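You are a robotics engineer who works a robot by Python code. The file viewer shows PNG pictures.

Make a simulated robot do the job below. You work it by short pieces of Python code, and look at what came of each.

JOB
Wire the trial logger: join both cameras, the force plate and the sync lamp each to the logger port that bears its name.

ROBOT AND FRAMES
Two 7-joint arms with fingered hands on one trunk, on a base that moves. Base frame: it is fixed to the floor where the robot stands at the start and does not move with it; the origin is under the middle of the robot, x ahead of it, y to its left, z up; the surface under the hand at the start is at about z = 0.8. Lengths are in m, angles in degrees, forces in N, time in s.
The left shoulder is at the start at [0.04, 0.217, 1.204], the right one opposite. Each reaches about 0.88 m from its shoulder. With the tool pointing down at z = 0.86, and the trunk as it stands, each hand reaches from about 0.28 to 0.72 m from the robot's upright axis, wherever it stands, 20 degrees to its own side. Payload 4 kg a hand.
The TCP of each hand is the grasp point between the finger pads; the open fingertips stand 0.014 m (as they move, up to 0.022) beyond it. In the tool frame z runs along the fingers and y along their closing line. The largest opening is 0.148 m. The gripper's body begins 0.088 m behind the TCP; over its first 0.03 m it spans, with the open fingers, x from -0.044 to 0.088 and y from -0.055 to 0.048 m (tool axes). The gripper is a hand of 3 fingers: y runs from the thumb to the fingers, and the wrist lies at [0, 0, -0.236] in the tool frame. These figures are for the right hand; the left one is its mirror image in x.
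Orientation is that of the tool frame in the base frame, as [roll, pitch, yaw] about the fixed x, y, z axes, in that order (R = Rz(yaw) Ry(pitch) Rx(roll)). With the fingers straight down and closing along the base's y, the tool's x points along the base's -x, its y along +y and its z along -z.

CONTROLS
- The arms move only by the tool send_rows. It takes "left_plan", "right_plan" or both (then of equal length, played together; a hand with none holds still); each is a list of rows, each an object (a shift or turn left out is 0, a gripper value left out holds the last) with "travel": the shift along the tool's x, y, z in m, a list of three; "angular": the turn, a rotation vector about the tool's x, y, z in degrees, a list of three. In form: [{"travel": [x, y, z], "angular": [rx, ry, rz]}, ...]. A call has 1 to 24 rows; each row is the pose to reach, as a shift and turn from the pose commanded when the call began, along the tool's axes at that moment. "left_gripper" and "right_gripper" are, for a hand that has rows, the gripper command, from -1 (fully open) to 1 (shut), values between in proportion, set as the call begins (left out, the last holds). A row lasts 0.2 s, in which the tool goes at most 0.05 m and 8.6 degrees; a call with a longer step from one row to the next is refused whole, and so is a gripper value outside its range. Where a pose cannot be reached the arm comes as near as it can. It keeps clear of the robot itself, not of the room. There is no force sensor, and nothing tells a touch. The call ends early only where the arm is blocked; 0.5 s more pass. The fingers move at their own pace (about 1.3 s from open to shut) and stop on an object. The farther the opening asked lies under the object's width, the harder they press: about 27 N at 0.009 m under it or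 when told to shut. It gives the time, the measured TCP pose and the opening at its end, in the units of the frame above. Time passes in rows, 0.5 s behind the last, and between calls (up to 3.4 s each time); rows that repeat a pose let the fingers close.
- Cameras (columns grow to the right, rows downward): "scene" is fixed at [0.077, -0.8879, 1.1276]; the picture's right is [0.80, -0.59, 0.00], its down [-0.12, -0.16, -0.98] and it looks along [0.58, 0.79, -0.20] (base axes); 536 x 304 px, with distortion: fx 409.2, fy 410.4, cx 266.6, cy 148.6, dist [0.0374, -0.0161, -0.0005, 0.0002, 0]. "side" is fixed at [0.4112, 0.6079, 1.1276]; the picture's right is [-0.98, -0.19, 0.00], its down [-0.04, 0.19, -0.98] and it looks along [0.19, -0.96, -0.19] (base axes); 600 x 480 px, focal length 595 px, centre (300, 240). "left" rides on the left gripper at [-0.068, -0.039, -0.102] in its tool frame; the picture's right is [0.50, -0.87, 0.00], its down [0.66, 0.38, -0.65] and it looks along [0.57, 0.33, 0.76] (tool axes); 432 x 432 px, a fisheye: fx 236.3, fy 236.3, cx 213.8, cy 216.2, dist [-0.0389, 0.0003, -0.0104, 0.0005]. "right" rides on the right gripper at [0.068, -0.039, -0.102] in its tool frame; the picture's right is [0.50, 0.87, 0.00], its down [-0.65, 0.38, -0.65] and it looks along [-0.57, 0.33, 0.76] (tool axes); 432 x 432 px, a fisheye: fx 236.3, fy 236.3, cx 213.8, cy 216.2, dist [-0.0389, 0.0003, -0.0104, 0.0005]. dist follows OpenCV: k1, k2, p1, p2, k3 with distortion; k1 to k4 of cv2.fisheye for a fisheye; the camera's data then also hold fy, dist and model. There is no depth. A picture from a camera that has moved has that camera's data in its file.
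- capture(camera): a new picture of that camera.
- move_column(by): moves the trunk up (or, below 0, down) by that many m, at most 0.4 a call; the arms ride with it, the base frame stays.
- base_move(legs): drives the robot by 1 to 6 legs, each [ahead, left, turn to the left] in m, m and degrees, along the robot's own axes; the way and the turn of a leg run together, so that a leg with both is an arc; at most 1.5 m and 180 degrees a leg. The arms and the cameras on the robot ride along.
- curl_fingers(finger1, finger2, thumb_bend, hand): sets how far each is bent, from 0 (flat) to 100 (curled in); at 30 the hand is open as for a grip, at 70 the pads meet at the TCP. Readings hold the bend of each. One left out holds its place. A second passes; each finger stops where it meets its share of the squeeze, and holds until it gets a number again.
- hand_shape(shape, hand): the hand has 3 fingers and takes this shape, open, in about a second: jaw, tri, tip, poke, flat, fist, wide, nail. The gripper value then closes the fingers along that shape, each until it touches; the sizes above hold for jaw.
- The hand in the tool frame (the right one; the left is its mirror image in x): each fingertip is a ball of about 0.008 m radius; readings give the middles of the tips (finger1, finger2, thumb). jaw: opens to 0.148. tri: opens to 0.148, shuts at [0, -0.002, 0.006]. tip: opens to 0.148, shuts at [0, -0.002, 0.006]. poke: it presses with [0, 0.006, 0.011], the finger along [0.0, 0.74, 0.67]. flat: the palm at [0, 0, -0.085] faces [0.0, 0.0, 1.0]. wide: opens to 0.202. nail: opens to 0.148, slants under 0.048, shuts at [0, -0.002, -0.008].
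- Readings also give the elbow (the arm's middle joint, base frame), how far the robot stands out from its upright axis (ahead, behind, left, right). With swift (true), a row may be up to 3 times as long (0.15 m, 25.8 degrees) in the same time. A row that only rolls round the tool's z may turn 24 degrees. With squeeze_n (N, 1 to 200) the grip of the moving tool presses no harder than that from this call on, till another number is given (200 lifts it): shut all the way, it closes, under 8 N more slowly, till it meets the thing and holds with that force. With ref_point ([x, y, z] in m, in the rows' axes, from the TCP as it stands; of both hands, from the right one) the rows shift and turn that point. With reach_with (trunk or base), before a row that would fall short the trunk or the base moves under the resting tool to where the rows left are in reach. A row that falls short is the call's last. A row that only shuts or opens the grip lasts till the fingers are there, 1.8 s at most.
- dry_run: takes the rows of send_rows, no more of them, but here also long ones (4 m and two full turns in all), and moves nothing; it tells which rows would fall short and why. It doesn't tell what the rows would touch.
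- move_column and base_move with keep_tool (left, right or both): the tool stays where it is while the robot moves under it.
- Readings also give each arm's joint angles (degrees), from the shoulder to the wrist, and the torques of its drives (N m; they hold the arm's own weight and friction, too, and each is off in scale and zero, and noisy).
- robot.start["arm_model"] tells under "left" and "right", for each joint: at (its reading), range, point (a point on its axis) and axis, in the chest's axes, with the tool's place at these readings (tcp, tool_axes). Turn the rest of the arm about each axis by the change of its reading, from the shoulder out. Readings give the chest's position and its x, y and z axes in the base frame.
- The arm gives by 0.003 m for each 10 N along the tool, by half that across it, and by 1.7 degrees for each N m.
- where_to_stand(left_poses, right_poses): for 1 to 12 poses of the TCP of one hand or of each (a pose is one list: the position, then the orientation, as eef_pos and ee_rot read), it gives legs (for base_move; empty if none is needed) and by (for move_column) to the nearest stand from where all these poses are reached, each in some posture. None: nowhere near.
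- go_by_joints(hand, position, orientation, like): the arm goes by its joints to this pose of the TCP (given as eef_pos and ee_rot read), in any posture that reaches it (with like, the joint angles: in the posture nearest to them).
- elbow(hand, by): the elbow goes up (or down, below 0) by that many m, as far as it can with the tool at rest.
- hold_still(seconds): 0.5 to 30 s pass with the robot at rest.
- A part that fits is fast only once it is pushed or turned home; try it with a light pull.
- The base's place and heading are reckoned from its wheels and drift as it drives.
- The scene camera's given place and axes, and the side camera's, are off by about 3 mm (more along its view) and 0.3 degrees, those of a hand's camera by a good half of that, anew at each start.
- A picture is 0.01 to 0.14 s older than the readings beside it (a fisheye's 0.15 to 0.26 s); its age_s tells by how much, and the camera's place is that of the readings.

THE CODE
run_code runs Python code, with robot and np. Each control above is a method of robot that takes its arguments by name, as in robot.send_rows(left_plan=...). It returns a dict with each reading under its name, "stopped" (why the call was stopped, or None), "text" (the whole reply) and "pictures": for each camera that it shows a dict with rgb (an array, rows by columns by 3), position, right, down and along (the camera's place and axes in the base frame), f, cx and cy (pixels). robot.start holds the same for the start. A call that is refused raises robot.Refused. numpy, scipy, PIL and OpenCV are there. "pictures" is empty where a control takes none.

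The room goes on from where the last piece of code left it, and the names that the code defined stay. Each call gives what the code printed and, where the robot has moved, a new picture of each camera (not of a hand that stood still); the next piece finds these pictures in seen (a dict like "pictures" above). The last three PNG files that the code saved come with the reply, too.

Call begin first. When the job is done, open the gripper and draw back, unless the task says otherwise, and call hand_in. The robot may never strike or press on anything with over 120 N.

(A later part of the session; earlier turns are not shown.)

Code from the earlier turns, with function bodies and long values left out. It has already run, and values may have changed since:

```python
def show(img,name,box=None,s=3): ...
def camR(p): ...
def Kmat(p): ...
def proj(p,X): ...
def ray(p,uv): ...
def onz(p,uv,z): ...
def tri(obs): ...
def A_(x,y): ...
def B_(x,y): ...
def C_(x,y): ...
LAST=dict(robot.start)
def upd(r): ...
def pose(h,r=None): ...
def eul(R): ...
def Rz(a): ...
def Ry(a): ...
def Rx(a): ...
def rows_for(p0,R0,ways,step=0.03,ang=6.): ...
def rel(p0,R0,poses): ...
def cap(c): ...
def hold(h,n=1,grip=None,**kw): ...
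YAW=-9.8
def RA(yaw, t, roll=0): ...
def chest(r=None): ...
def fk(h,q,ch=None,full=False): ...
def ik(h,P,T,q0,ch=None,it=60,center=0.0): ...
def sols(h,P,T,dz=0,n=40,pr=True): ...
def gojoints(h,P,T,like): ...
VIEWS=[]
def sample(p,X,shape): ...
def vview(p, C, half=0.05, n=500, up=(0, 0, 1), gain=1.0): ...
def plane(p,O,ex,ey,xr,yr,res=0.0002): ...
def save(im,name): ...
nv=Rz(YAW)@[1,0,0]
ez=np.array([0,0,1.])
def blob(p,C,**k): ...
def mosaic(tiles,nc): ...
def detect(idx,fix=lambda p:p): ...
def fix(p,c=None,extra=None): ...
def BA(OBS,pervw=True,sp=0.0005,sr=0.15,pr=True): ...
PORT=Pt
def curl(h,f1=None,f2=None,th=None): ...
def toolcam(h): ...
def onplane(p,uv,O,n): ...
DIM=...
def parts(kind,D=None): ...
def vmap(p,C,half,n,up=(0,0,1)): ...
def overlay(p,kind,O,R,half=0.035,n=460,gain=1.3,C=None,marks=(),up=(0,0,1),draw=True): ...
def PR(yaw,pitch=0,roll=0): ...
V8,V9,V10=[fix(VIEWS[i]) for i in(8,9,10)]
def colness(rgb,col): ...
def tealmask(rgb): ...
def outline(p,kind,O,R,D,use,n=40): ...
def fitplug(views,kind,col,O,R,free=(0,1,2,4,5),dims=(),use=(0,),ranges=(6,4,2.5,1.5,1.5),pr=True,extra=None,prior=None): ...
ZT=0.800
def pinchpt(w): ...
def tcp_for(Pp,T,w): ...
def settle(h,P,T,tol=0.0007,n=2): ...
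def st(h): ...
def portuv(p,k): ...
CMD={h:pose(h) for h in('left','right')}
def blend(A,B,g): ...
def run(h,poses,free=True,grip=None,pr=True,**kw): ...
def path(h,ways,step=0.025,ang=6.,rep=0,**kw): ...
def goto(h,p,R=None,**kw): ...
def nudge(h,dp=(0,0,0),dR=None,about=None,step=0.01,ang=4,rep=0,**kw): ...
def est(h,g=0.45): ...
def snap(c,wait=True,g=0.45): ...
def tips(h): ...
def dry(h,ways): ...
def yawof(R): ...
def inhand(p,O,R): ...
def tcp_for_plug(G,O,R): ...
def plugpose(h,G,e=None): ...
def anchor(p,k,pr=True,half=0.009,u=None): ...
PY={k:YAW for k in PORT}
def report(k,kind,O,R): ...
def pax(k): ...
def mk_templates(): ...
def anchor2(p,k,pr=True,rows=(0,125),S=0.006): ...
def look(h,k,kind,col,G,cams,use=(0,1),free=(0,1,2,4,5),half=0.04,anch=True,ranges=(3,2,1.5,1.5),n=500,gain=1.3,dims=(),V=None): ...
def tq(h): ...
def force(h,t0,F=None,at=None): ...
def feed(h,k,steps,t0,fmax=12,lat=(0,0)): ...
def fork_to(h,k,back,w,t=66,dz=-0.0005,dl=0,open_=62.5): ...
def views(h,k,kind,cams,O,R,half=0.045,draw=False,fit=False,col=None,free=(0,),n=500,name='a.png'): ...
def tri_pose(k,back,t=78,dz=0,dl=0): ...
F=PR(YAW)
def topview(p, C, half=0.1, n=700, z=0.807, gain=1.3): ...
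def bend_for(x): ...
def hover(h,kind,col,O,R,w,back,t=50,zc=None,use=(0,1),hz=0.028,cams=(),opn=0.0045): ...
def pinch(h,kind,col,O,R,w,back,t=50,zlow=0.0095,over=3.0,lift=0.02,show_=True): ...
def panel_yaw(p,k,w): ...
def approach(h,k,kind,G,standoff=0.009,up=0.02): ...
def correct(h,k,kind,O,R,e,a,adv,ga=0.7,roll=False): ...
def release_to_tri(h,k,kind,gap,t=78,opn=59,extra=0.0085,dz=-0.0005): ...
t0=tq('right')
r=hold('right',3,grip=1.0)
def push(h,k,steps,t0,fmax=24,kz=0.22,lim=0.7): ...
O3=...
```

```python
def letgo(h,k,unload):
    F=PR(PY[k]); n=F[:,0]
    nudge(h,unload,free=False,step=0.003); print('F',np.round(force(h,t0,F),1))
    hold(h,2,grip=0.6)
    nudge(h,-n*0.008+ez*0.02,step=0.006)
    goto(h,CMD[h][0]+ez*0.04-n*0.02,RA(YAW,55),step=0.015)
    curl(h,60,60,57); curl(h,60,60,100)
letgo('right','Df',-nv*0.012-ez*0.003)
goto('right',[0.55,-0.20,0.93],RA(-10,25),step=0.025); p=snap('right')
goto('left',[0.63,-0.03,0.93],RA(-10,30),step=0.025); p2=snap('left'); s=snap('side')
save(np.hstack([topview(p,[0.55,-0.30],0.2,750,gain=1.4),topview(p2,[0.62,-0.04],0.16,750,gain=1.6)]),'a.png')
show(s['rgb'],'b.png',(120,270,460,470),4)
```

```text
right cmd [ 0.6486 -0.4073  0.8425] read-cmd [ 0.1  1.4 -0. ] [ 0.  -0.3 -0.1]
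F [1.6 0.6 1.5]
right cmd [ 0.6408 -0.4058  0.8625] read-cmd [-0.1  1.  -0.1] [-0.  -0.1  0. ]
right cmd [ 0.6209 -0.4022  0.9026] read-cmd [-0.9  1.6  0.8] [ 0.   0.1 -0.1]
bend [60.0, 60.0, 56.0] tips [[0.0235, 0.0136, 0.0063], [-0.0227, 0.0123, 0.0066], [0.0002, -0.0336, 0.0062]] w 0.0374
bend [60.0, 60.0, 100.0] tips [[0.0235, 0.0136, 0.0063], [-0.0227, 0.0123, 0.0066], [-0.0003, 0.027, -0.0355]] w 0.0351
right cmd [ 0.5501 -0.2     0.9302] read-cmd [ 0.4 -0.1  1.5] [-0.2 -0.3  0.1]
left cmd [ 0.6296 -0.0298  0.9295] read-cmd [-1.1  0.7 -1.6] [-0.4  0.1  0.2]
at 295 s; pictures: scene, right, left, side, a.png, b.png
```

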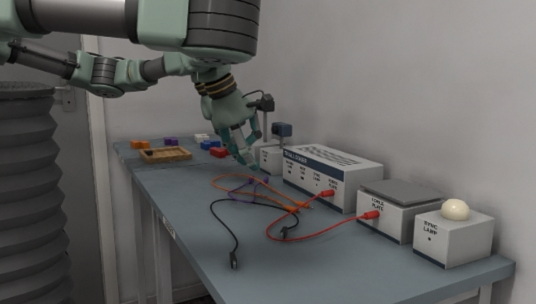

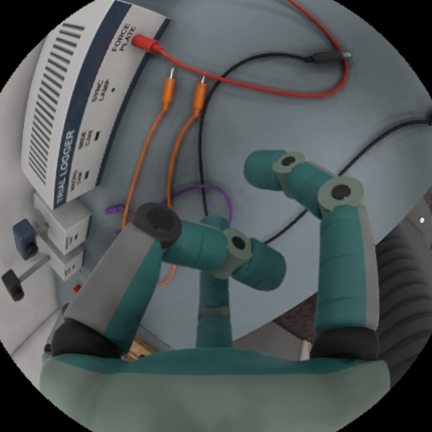

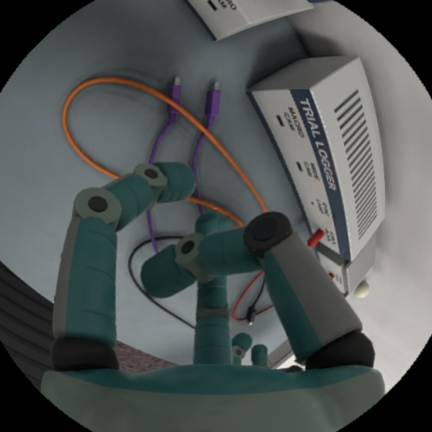

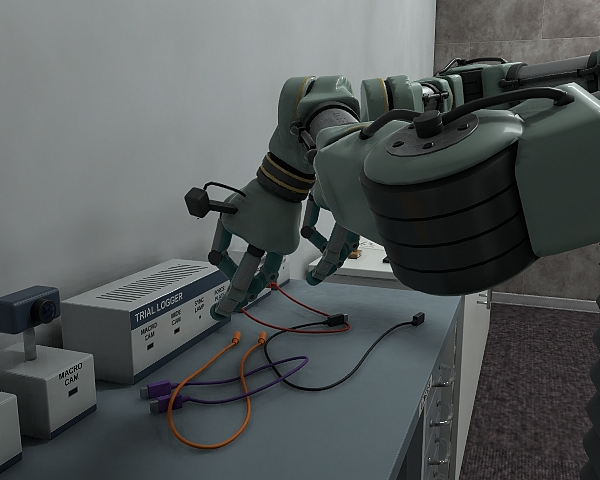

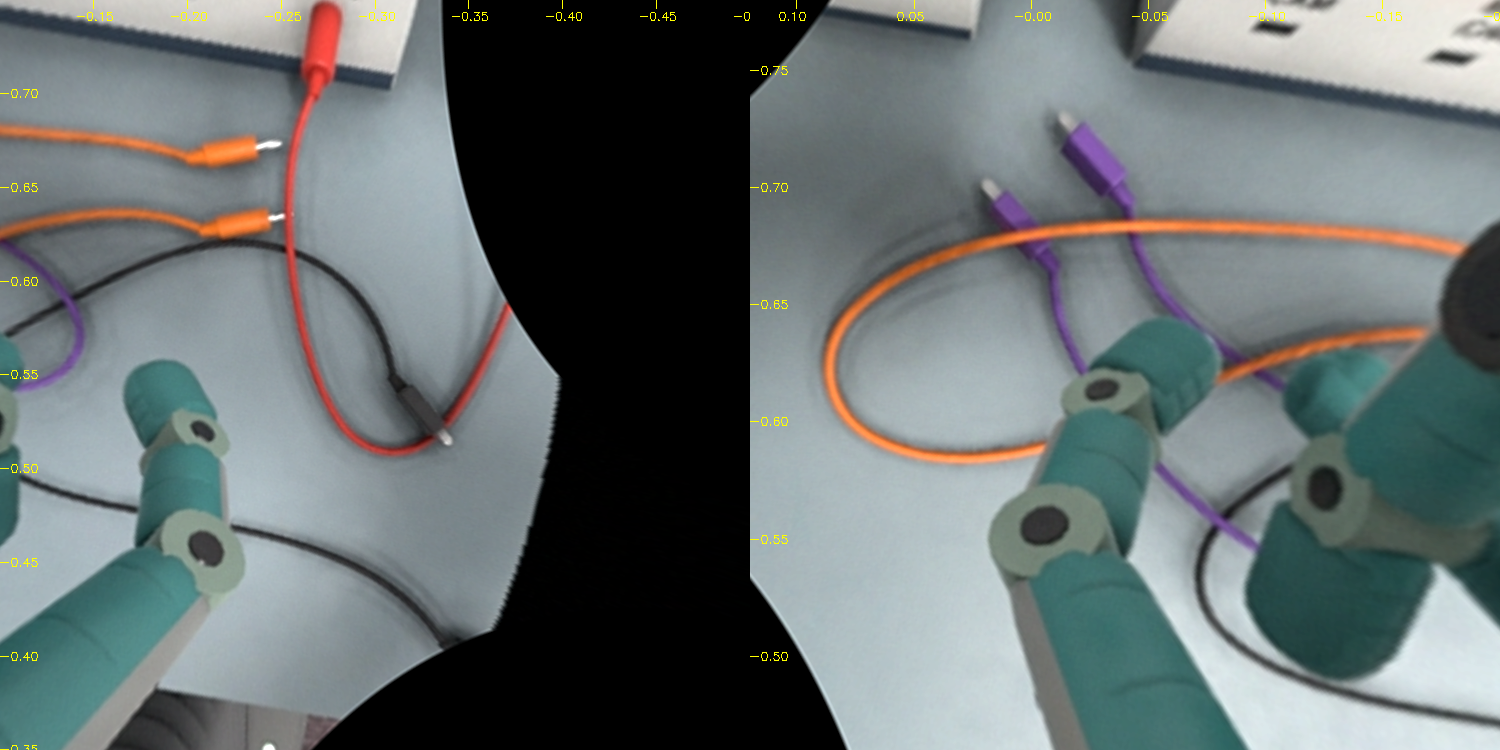

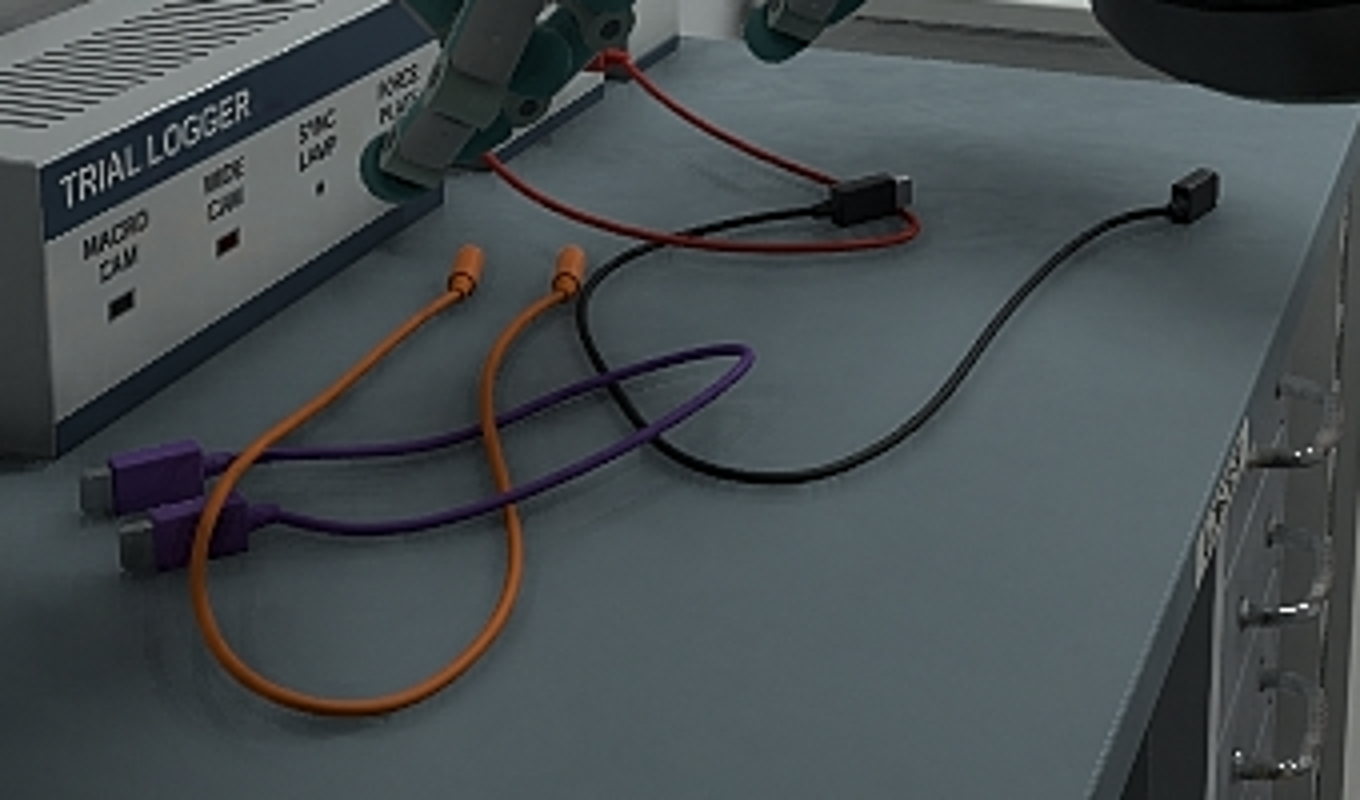

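```python
goto('left',[0.60,0.12,1.12],RA(-10,50),step=0.03)
BV=[]
for P,T in [([0.43,-0.30,0.87],RA(-25,20)),([0.385,-0.33,0.86],RA(-25,20))]:
    dry('right',[(P,T)]); goto('right',P,T,step=0.025); BV.append(snap('right')); print(LAST['right_joint angles'])
BV+=[snap('scene'),snap('side')]
Ob,Rb,D=fitplug(BV[:2]+[V9],'usb','black',[0.391,-0.369,0.808],PR(-118,0,90),free=(0,1,2,4),dims=('w','h','L'),ranges=(7,5,3,2,1.5))
save(mosaic([overlay(q,'usb',Ob,Rb,0.035,460,gain=1.6) for q in BV+[V9]],3),'a.png')
```

```text
left cmd [0.6007 0.1202 1.1201] read-cmd [2.6 0.7 0.5] [-0.  -0.  -0.1]
every row is in reach
right cmd [ 0.43   -0.3003  0.87  ] read-cmd [-0.2 -2.1  0.3] [-0. -0.  0.]
[77.1, 59.5, -98.7, 129.9, 82.2, -99.2, -48.7]
every row is in reach
right cmd [ 0.385  -0.3303  0.8596] read-cmd [ 0.2 -1.7 -2.9] [-0.  -0.1  0.1]
[73.2, 67.7, -99.8, 136.5, 75.9, -96.9, -49.9]
O [ 0.3916 -0.3691  0.8019] ypr [-114.7    0.    90. ] {'w': np.float64(14.23), 'h': np.float64(9.33), 'L': np.float64(31.07)} n [56, 62, 45] med 0.09 sd [0.21 0.48 0.08 0.27 1.26 0.14 0.87]
at 303 s; pictures: scene, right, left, side, a.png
```

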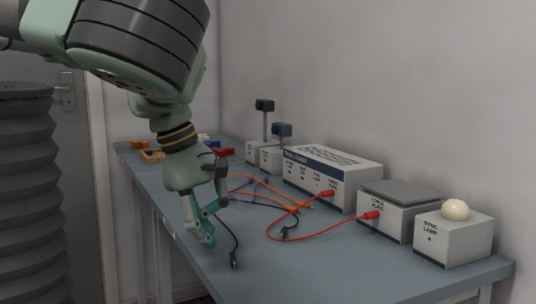

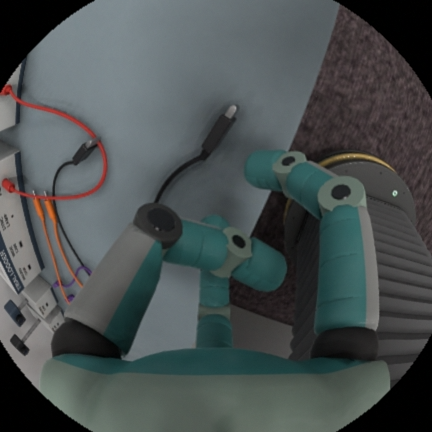

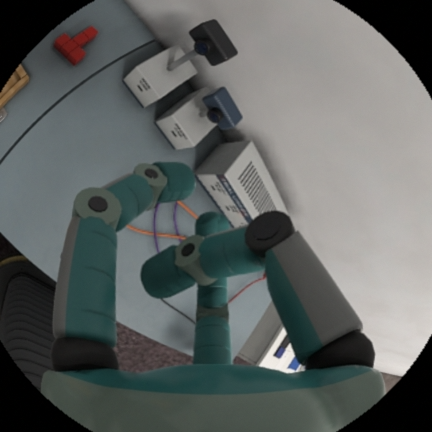

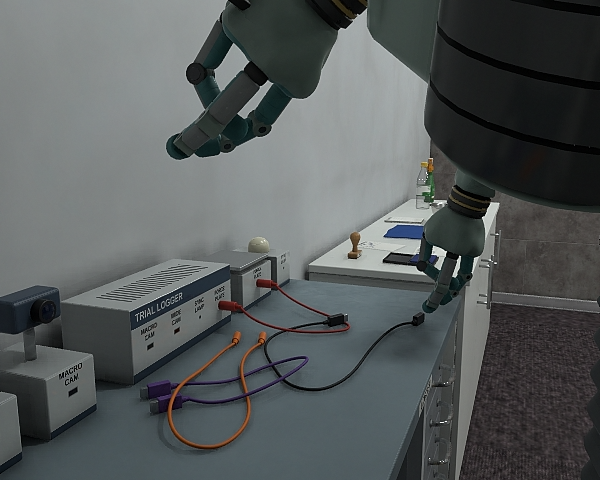

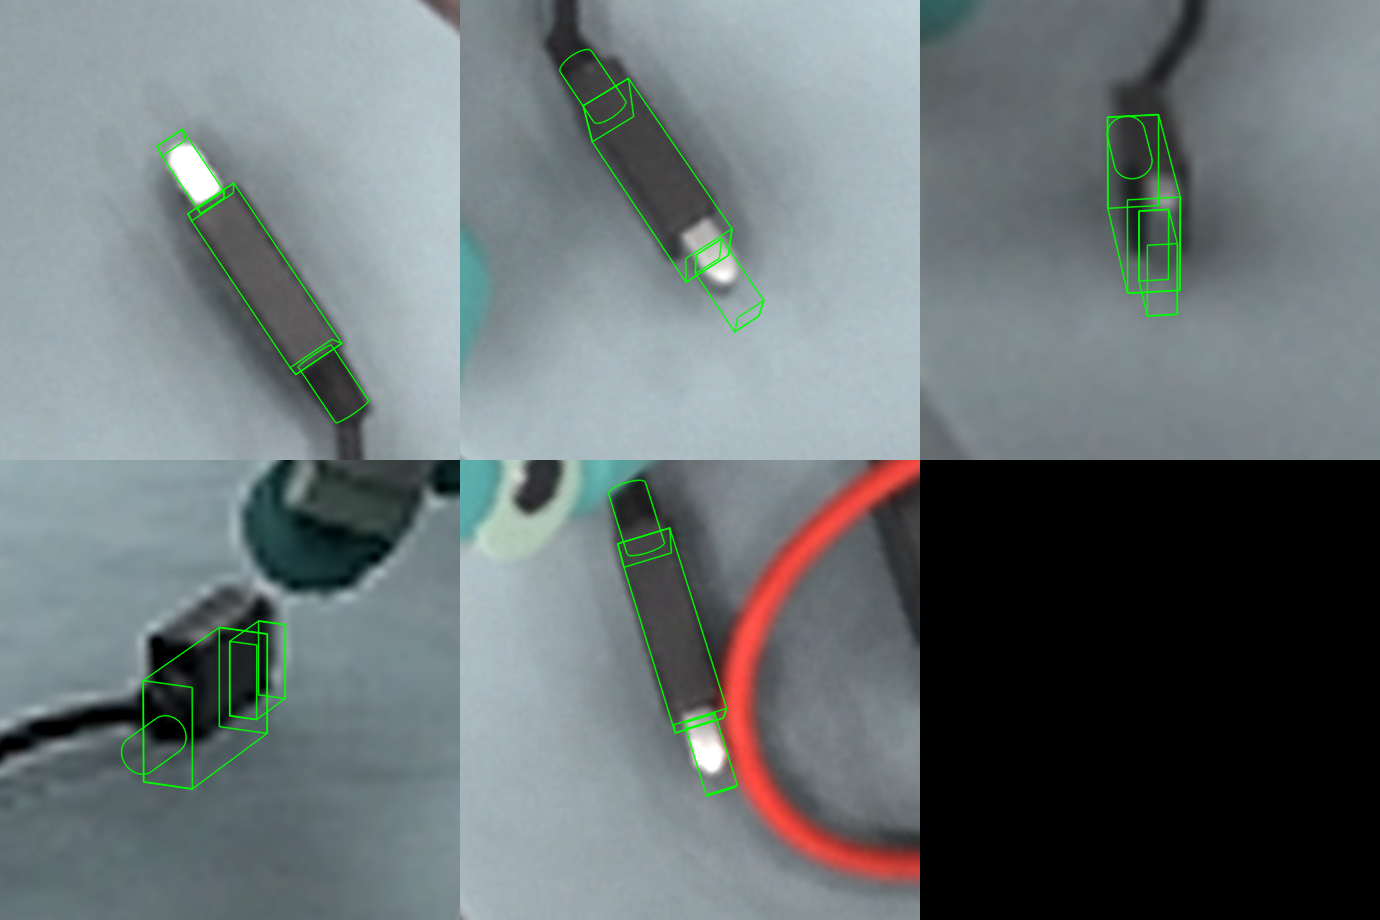

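```python
Vp=[fix(VIEWS[i]) for i in(12,14,15,17)]+[p2]
Op,Rp,D=fitplug(Vp,'usb','purple',[0.7205,-0.017,0.808],PR(36,0,90),free=(0,1,2,4),dims=('w','h','L'),ranges=(5,3,2,1.5))
Ob,Rb,D2=fitplug(BV+[V9],'usb','black',[0.391,-0.369,0.808],PR(-115,0,90),free=(0,1,2,4),dims=('w','h','L'),ranges=(3,2,1.5))
DIM['usb'].update(w=D['w'],h=D['h'],L=D['L'],pl=0.009)
save(mosaic([overlay(q,'usb',Op,Rp,0.03,460,gain=1.8) for q in Vp]+[overlay(q,'usb',Ob,Rb,0.03,460,gain=1.6) for q in BV],3),'a.png')
```

```text
O [ 0.7168 -0.0164  0.8098] ypr [42.  0. 90.] {'w': np.float64(16.34), 'h': np.float64(7.49), 'L': np.float64(27.4)} n [36, 77, 18, 43, 3] med 0.22 sd [0.18 0.23 0.24 0.54 0.47 0.4  0.32]
O [ 0.3916 -0.369   0.8023] ypr [-114.7    0.    90. ] {'w': np.float64(13.59), 'h': np.float64(9.34), 'L': np.float64(31.08)} n [58, 64, 12, 1, 45] med 0.10 sd [0.2  0.49 0.08 0.27 1.26 0.13 0.87]
at 303 s; pictures: a.png
```

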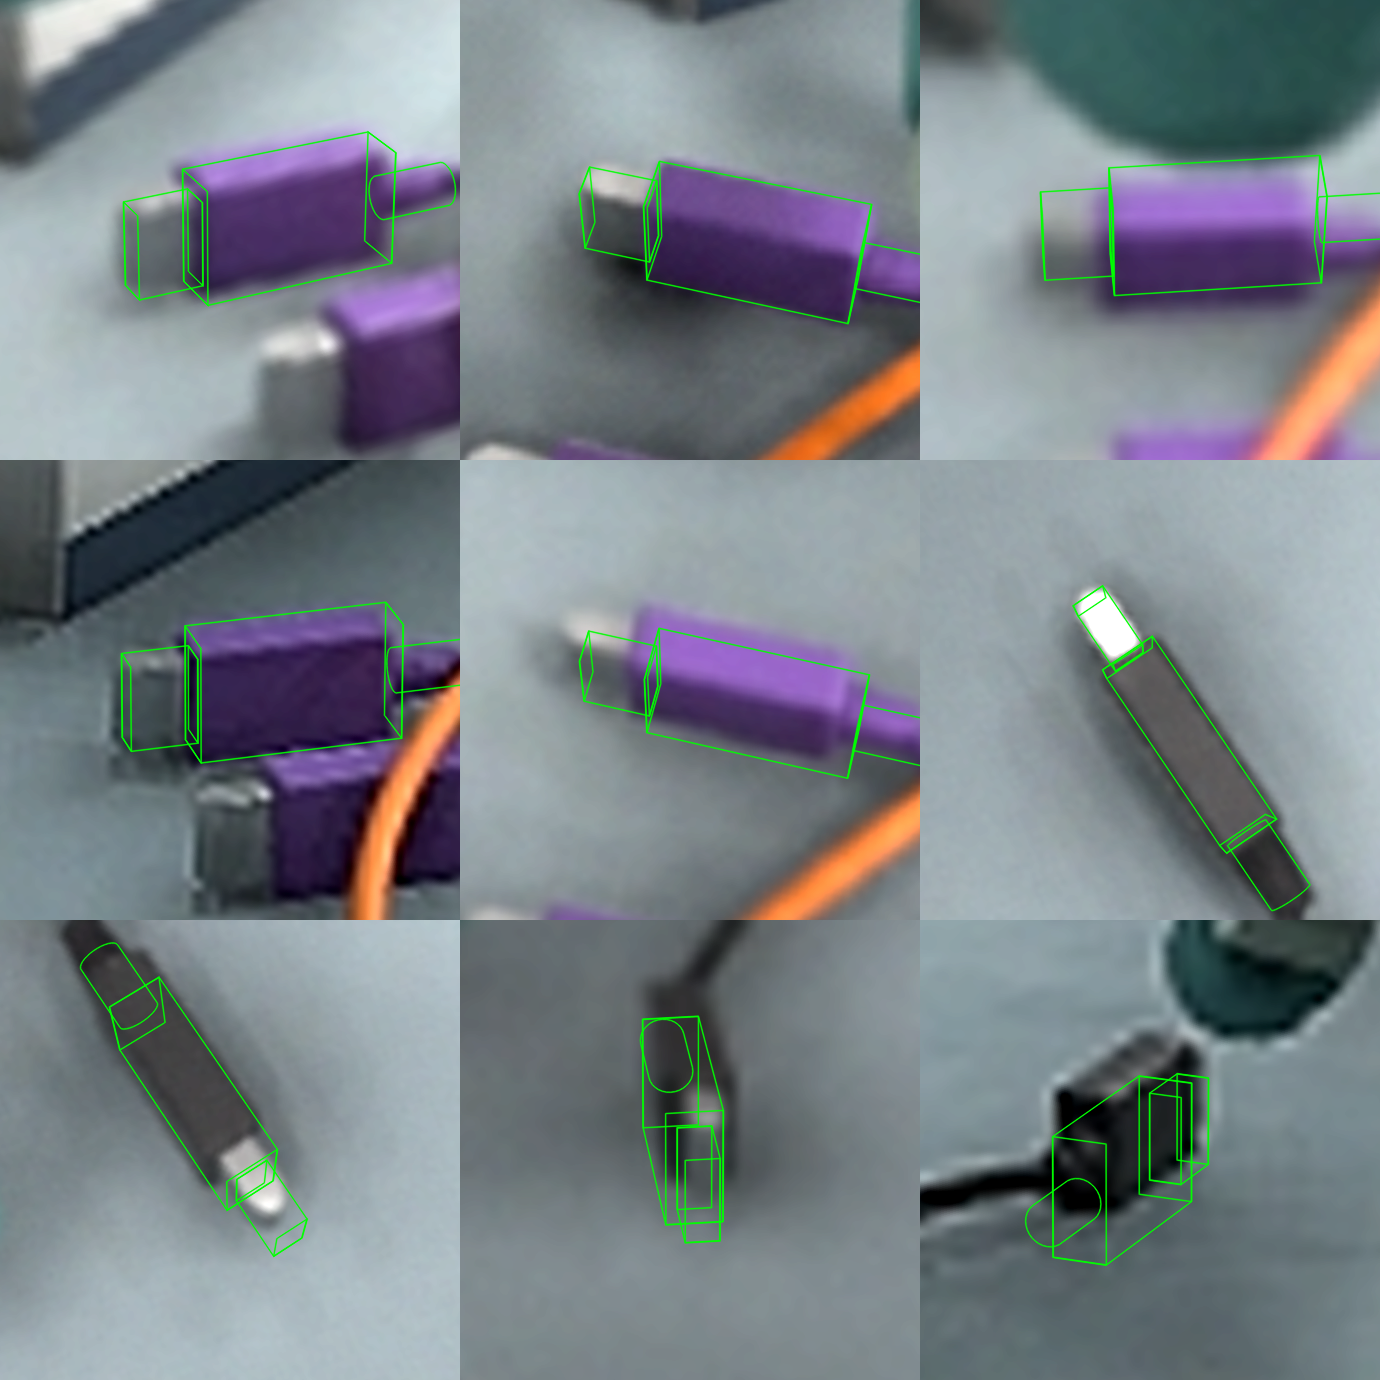

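```python
DIM['usb'].update(w=0.016,h=0.008,L=0.0275,pl=0.010)
Ob,Rb,_=fitplug(BV[1:2],'usb','black',[0.391,-0.369,0.808],PR(-115,0,90),free=(0,2,4),ranges=(4,3,2,1.5))
def knock(h,O,yaw,side,t=20,z=0.0175,dist=0.016,hy=None,steps=1):
    hd=Rz(yaw)@[1,0,0]; d=Rz(yaw+90*side)@[1,0,0]; C=O-0.0138*hd; T=RA(yaw+90*side if hy is None else hy,t)
    S=C-d*0.017; S[2]=ZT+0.045; goto(h,tcp_for(S,T,0.002),T,step=0.02); curl(h,69,69,100)
    S[2]=ZT+z; goto(h,tcp_for(S,T,0.002),T,step=0.007); out=[snap(h)]
    for i in range(steps):
        nudge(h,d*(0.005+dist)/steps,step=0.003,free=False); out.append(snap(h))
    nudge(h,ez*0.03-d*0.004,step=0.008); out.append(snap(h))
    save(mosaic([vview(q,C+d*0.005,0.045,450,gain=1.5)[0] for q in out]+[vview(snap(c,wait=False),C+d*0.005,0.045,450,gain=1.5)[0] for c in('scene','side')],3),'a.png')
knock('right',Ob,yawof(Rb),1,steps=2)
```

```text
O [ 0.3921 -0.3663  0.808 ] ypr [-114.5    0.    90. ] {} n [63] med 0.29 sd [0.31 0.18 0.67]
right cmd [ 0.3851 -0.3481  0.8523] read-cmd [-0.8 -0.1 -2. ] [-0. -0. -0.]
bend [69.0, 69.0, 100.0] tips [[0.009, 0.0043, 0.0054], [-0.0086, 0.0047, 0.0063], [0.0002, 0.028, -0.0391]] w 0.0365
right cmd [ 0.3853 -0.3481  0.8248] read-cmd [ 0.3 -0.3 -1.5] [ 0.   0.1 -0. ]
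right cmd [ 0.3949 -0.3525  0.8248] read-cmd [-0.2 -0.5 -2. ] [-0. -0. -0.]
right cmd [ 0.4044 -0.3568  0.8248] read-cmd [-1.3 -1.8 -0.6] [-0. -0. -0.]
right cmd [ 0.4008 -0.3554  0.8546] read-cmd [ 0.  -1.7 -1.3] [-0. -0. -0.]
at 312 s; pictures: scene, right, side, a.png
```

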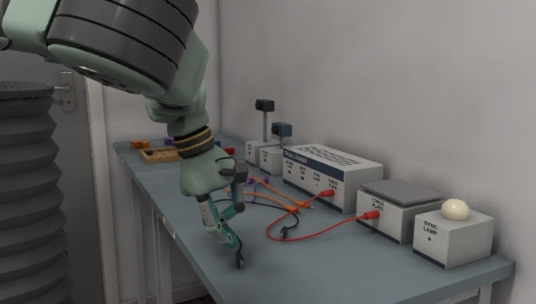

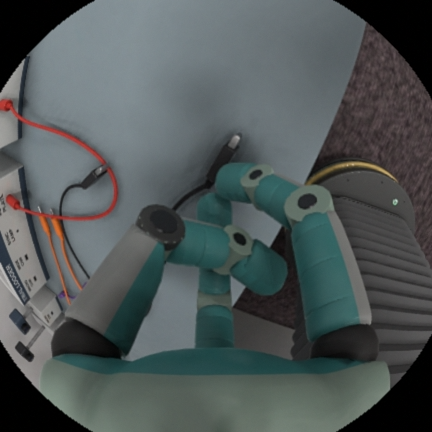

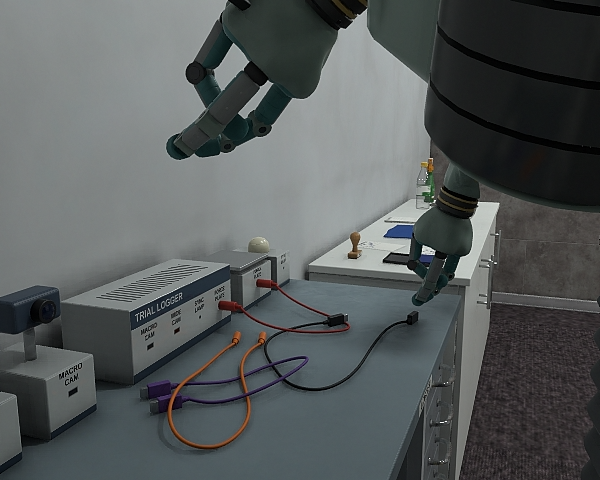

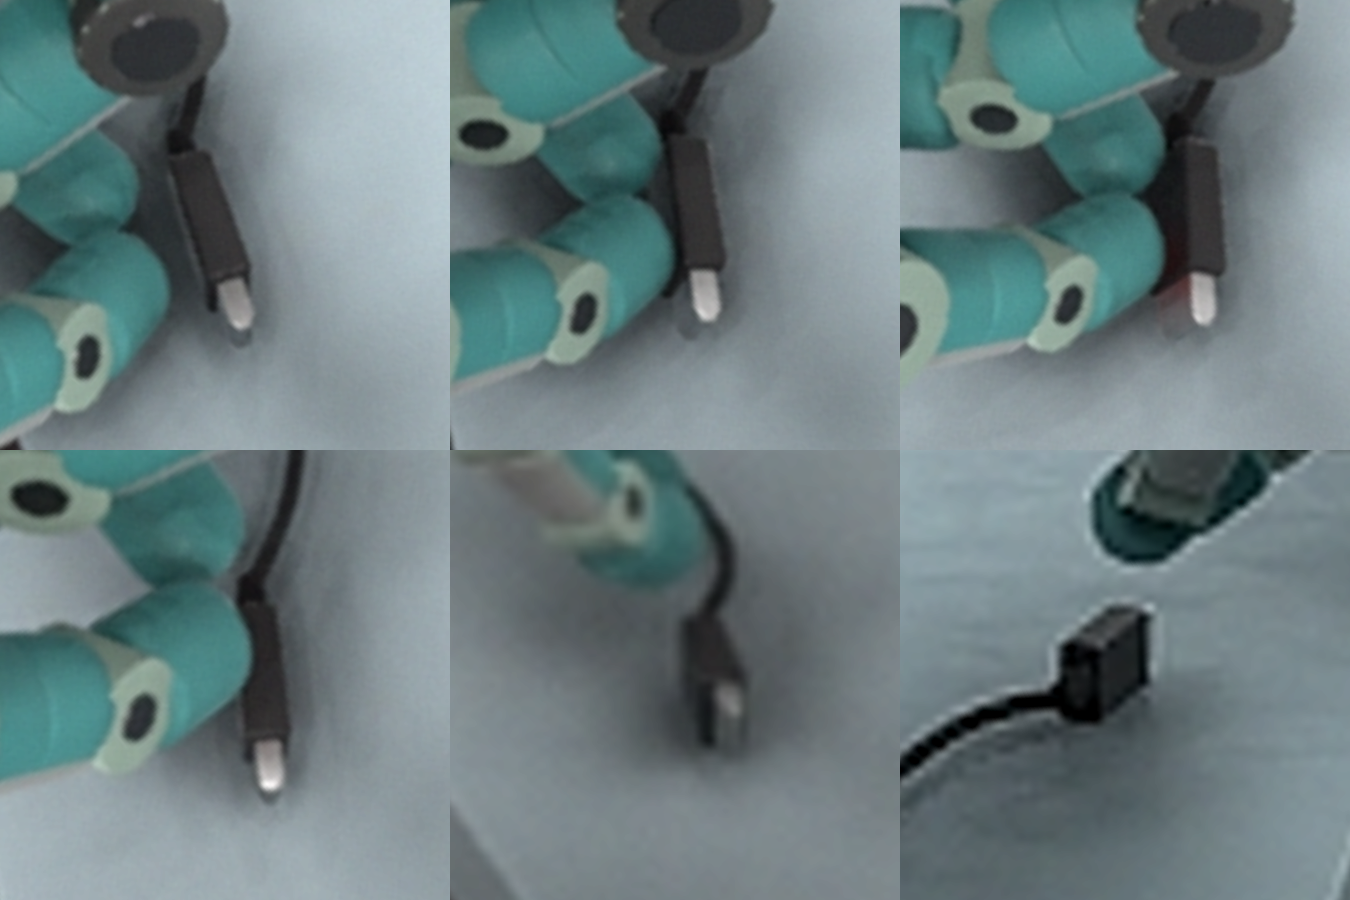

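```python
def hover(h,kind,col,O,R,w,back,t=50,use=(0,1),hz=0.028,cams=(),opn=0.0045,flip=0,edge=False,ranges=(6,4,2.5,1.5,1.5)):
    T=RA(yawof(R)+flip,t); Pp=O-back*R[:,0]; Pp[2]=ZT+hz
    goto(h,tcp_for(Pp+ez*0.015,T,w),T,step=0.02); b=bend_for(w/2+0.008+opn); curl(h,b,b,100)
    goto(h,tcp_for(Pp,T,w),T,step=0.01); print(LAST[h+'_joint angles'])
    V=[snap(h,g=0.35)]+[snap(c,wait=False) for c in cams]
    O,R,_=fitplug(V,kind,col,O,R,free=(0,2,4) if edge else (0,1,5),use=use,ranges=ranges)
    save(np.hstack([overlay(q,kind,O,R,0.045,600,marks=tips(h),gain=1.5) for q in V]),'b.png'); return O,R
def pinch(h,kind,col,O,R,w,back,t=50,zlow=0.0095,over=3.0,lift=0.02,flip=0,edge=False,stage=0.0025):
    T=RA(yawof(R)+flip,t); Pp=O-back*R[:,0]
    Pp[2]=(CMD[h][0]+CMD[h][1]@pinchpt(w))[2]; goto(h,tcp_for(Pp,T,w),T,pr=False)
    Pp[2]=ZT+zlow+0.008; goto(h,tcp_for(Pp,T,w),T,step=0.005,free=False,pr=False); t0=tq(h)
    Pp[2]=ZT+zlow+stage; goto(h,tcp_for(Pp,T,w),T,step=0.005,free=False,pr=False); print('F',np.round(force(h,t0),1))
    b=bend_for(w/2+0.008); curl(h,b-0.3,b-0.3)
    Pp[2]=ZT+zlow; goto(h,tcp_for(Pp,T,w),T,step=0.005,free=False); print('F',np.round(force(h,t0),1))
    pa=snap(h); curl(h,b+over,b+over); pb=snap(h)
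    nudge(h,ez*lift,step=0.004,free=False); print(LAST[h+'_bend'],LAST[h+'_fingertips'][:2])
    pc=snap(h,g=0.3); O2,R2,_=fitplug([pc],kind,col,O+ez*lift,R,free=(0,2,4) if edge else (0,1,5),use=(0,))
    save(mosaic([overlay(q,kind,o,r,0.04,500,gain=1.5) for q,o,r in((pa,O,R),(pb,O,R),(pc,O2,R2))],3),'a.png')
    return inhand(pc,O2,R2)
p=snap('right'); Ob,Rb,_=fitplug([p],'usb','black',Ob+np.array([0.0125,-0.005,0]),PR(-105,0,90),free=(0,2,4),ranges=(8,6,4,2,1.5))
nudge('right',ez*0.03,step=0.015)
P=CMD['right'][0]
dry('right',[(P,RA(20,8)),(P,RA(yawof(Rb)+180,8)),(np.array([0.42,-0.2,0.9]),RA(0,8)),(np.array([0.50,0.05,0.9]),RA(-100,8))])
path('right',[(P,RA(20,8)),(P,RA(yawof(Rb)+180,8))],ang=8)
Ob,Rb=hover('right','usb','black',Ob,Rb,0.008,0.014,t=8,use=(0,),flip=180,edge=True,hz=0.03)
```

```text
O [ 0.4047 -0.3697  0.808 ] ypr [-110.2    0.    90. ] {} n [47] med 0.18 sd [0.19 0.18 0.69]
right cmd [ 0.4006 -0.3555  0.8846] read-cmd [-1.  -0.3 -0.5] [-0.  -0.   0.1]
right hand would fall short: row 4 (row 4: the arm would meet the other arm; short by 0.035 m and 13.0 degrees; the last pose is in reach with the trunk moved by 0.05 m; with reach_with the robot looks for a place from which the rows are in reach)
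right cmd [ 0.4007 -0.3555  0.8847] read-cmd [ 0.2 -0.1  1.2] [ 0.1  0.1 -0.1]
right cmd [ 0.4119 -0.35    0.8518] read-cmd [-0.1  2.6 -1.1] [ 0.1 -0.  -0.2]
bend [63.0, 63.0, 100.0] tips [[0.0177, 0.0096, 0.0062], [-0.0179, 0.0098, 0.0061], [0.0002, 0.0277, -0.0384]] w 0.0366
right cmd [ 0.4121 -0.3501  0.837 ] read-cmd [ 1.7  2.  -0.2] [ 0.2  0.  -0.2]
[23.4, 53.1, -22.0, 112.1, 109.0, -125.1, -172.3]
O [ 0.4021 -0.3709  0.808 ] ypr [-113.   -0.   90.] {} n [40] med 0.08 sd [0.25 0.16 0.7 ]
at 321 s; pictures: scene, right, side, b.png
```

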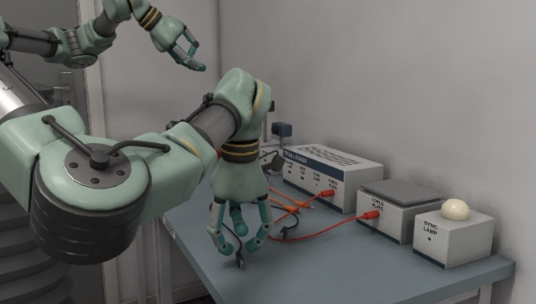

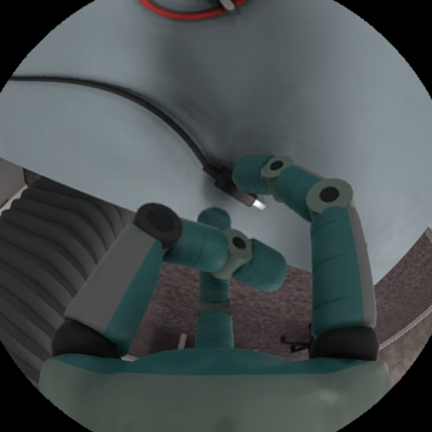

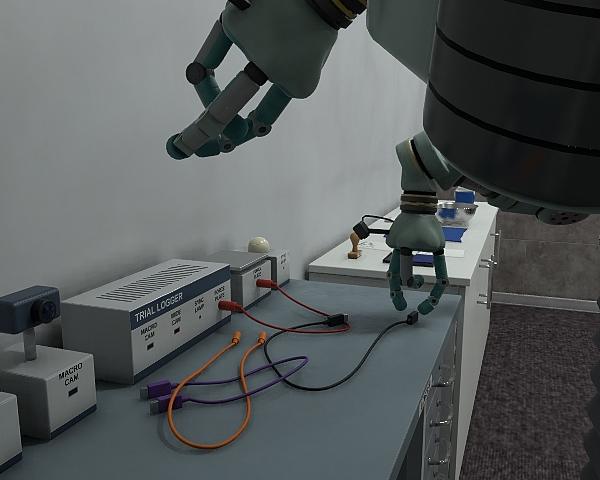

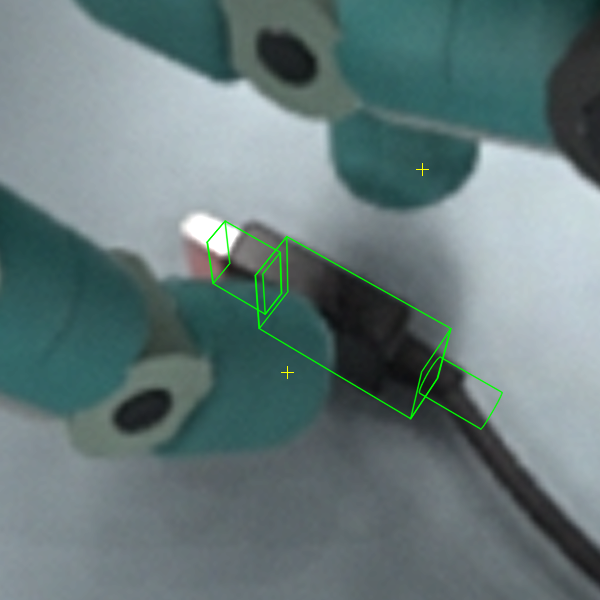

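```python
print(LAST['right_elbow'])
def pick_px(p,C,half,n,xy,z):
    f,inv=vmap(p,C,half,n); return onz(p,inv(*xy),z)
p=fix(VIEWS[-1]); Cc=Ob-Rb[:,0]*0.005
a_=pick_px(p,Cc,0.045,600,(186,219),0.814); b_=pick_px(p,Cc,0.045,600,(402,328),0.816); print(a_,b_,np.linalg.norm(a_-b_))
d=(a_-b_); yw=np.degrees(np.arctan2(d[1],d[0])); Rb=PR(yw,0,90); Ob=b_+Rb[:,0]*0.0275; Ob[2]=0.808; print(Ob,yw)
save(overlay(p,'usb',Ob,Rb,0.045,600,marks=tips('right'),gain=1.5),'b.png')
```

```text
[0.1563, -0.5011, 1.0073]
[ 0.3969 -0.385   0.814 ] [ 0.4104 -0.3506  0.816 ] 0.036965875138473575
[ 0.4003 -0.3762  0.808 ] -111.48775806879502
at 321 s; pictures: b.png
```

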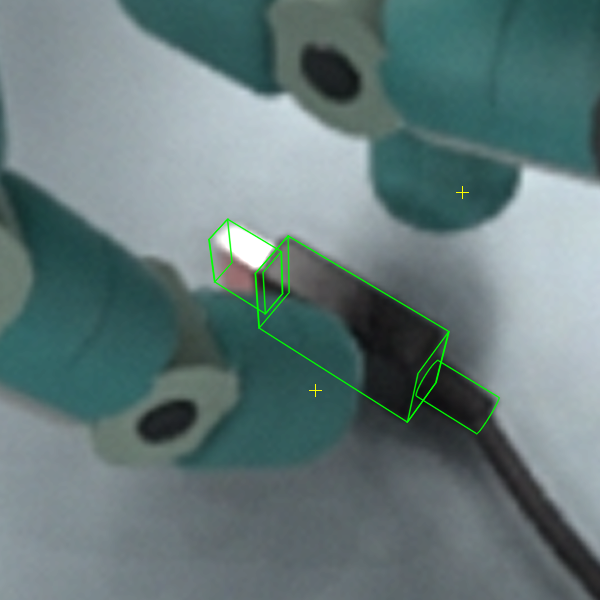

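```python
G=pinch('right','usb','black',Ob,Rb,0.008,0.014,t=8,zlow=0.0105,flip=180,edge=True,stage=0.001,over=2.5)
Gb=inhand({'tcp':CMD['right']},Ob+ez*0.02,Rb)
goto('left',[0.55,0.42,1.15],RA(10,55),step=0.03); print(LAST['left_joint angles'],LAST['left_elbow'])
```

```text
F [-0.4 -0.3  0.8]
bend [66.0, 66.0, 100.0] tips [[0.0139, 0.0082, 0.0058], [-0.0141, 0.0075, 0.0058], [-0.0003, 0.0268, -0.0375]] w 0.0359
right cmd [ 0.4079 -0.3571  0.8175] read-cmd [ 0.6  0.4 -0.8] [0.  0.1 0.1]
F [-0.4 -0.9  2.1]
bend [66.0, 68.0, 100.0] tips [[0.0114, 0.0072, 0.007], [-0.0081, 0.0082, 0.006], [0.0006, 0.0275, -0.0382]] w 0.0356
right cmd [ 0.4079 -0.3571  0.8375] read-cmd [-1.1 -0.2 -0.5] [0.2 0.1 0.2]
[65.0, 68.0, 100.0] [[0.0131, 0.0103, 0.0067], [-0.0075, 0.0086, 0.0065]]
O [ 0.4002 -0.3773  0.828 ] ypr [-113.6    0.    90. ] {} n [35] med 0.17 sd [0.13 0.27 0.75]
left cmd [0.55   0.4193 1.1495] read-cmd [ 0.1 -3.5 -2.3] [ 0.2  0.3 -0.3]
[69.5, 72.6, -47.2, 123.0, 81.4, -96.8, -97.1] [0.1698, 0.5587, 1.1738]
at 333 s; pictures: scene, right, left, side, a.png
```

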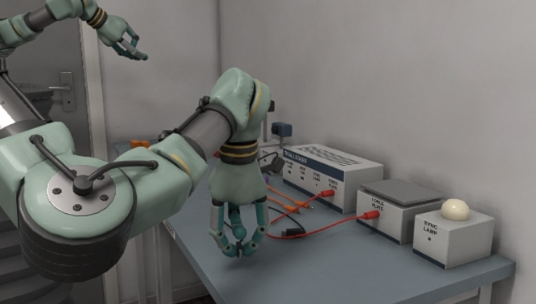

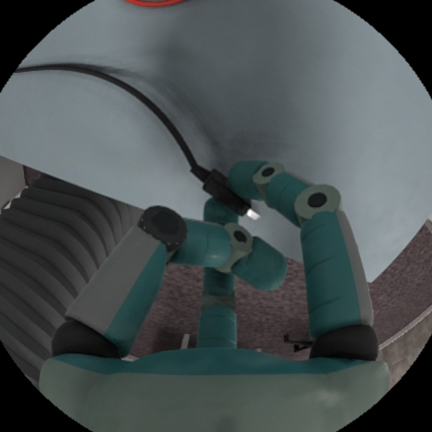

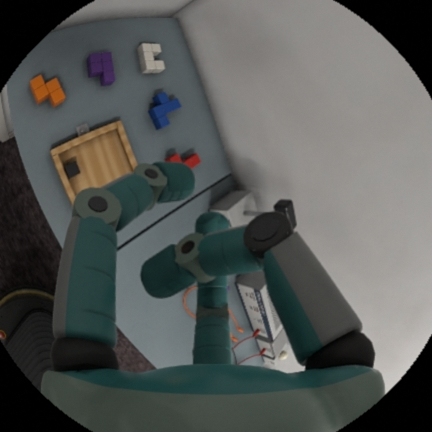

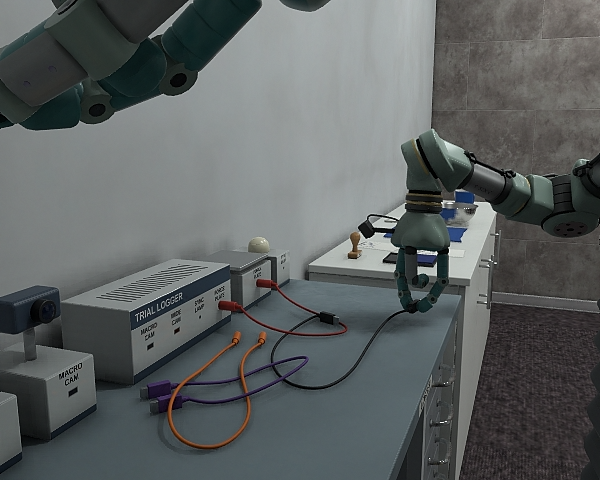

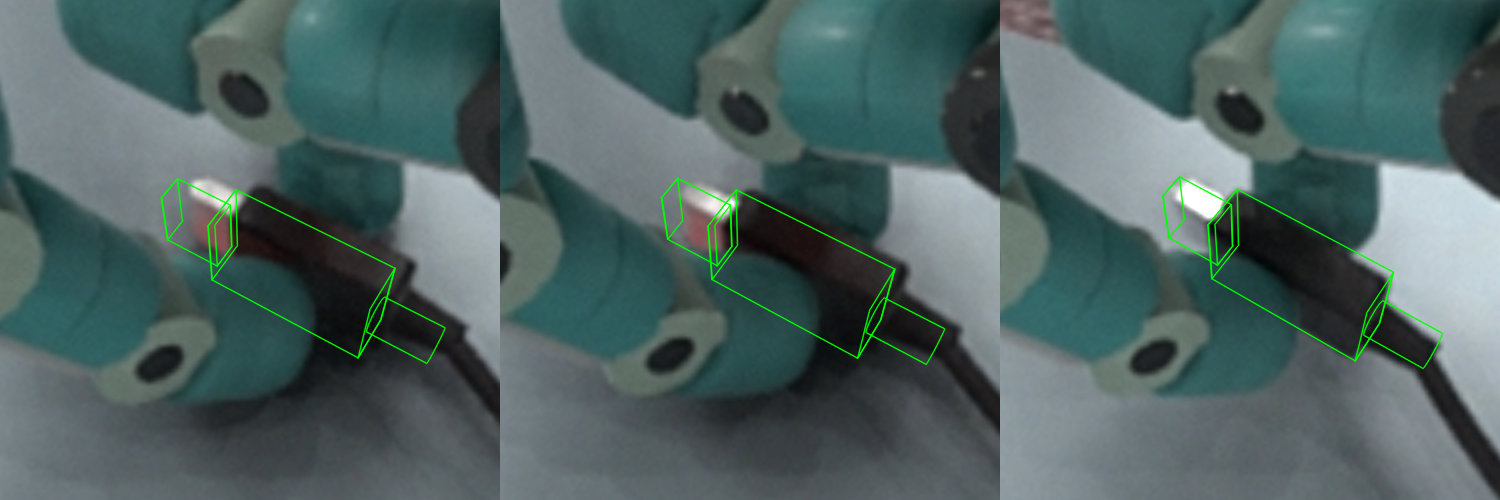

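```python
def wp(G,O,yaw,pitch=0,roll=90): return tcp_for_plug(G,np.array(O,float),PR(yaw,pitch,roll))
W=[wp(Gb,[0.39,-0.34,0.87],-130),wp(Gb,[0.38,-0.22,0.89],-175),wp(Gb,[0.42,-0.08,0.91],-220)]
W2=[wp(Gb,[0.42,-0.08,0.92],-220,0,r) for r in(45,-10)]
print(W2[-1][1]); dry('right',W+W2)
```

```text
[[ 0.1116 -0.6705  0.7335]
 [ 0.133   0.7415  0.6576]
 [-0.9848  0.0242  0.172 ]]
every row is in reach
at 333 s; pictures: scene, side
```

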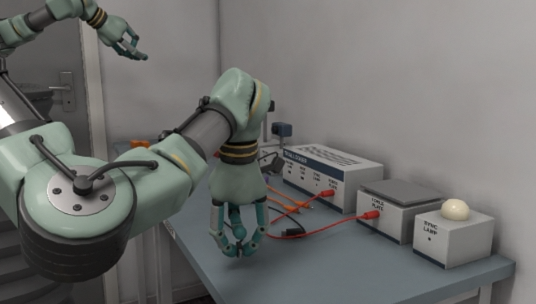

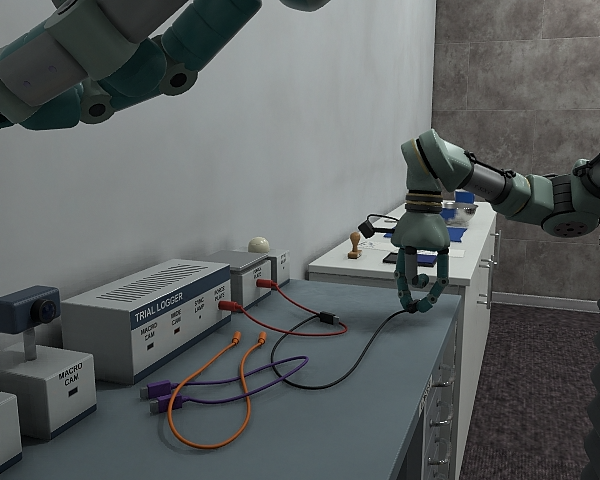

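```python
path('right',W,step=0.015,ang=5); print(LAST['right_joint angles'],LAST['right_elbow'],LAST['right_bend'])
ims=[snap('side')['rgb'][270:430,200:520]]; ims2=[snap('scene')['rgb'][150:304,150:400]]
for w_ in W2:
    path('right',[w_],step=0.015,ang=5); print(LAST['right_joint angles'],LAST['right_elbow'],LAST['right_bend'])
    ims.append(snap('side')['rgb'][270:430,200:520]); ims2.append(snap('scene')['rgb'][150:304,150:400])
show(np.vstack(ims),'a.png',None,2.8); show(np.vstack(ims2),'b.png',None,2.8)
```

```text
right cmd [ 0.4358 -0.093   0.9195] read-cmd [0.4 1.2 0. ] [-0.3 -0.   0.2]
[74.3, 25.4, -79.7, 116.5, 120.0, -131.5, -4.6] [0.3698, -0.3491, 1.118] [67.0, 66.0, 100.0]
right cmd [ 0.4314 -0.0984  0.9268] read-cmd [ 0.1 -0.4  0.6] [-0.2 -0.  -0. ]
[33.0, 41.6, -46.4, 141.9, 64.9, -96.9, -35.2] [0.2131, -0.4412, 0.9747] [67.0, 66.0, 100.0]
right cmd [ 0.4297 -0.1004  0.9182] read-cmd [-0.2 -0.5 -0.8] [-0.1  0.1  0. ]
[-6.5, 37.0, -30.6, 117.7, 11.6, 10.9, -78.3] [0.0313, -0.4237, 0.9017] [67.0, 66.0, 100.0]
at 348 s; pictures: scene, right, side, a.png, b.png
```

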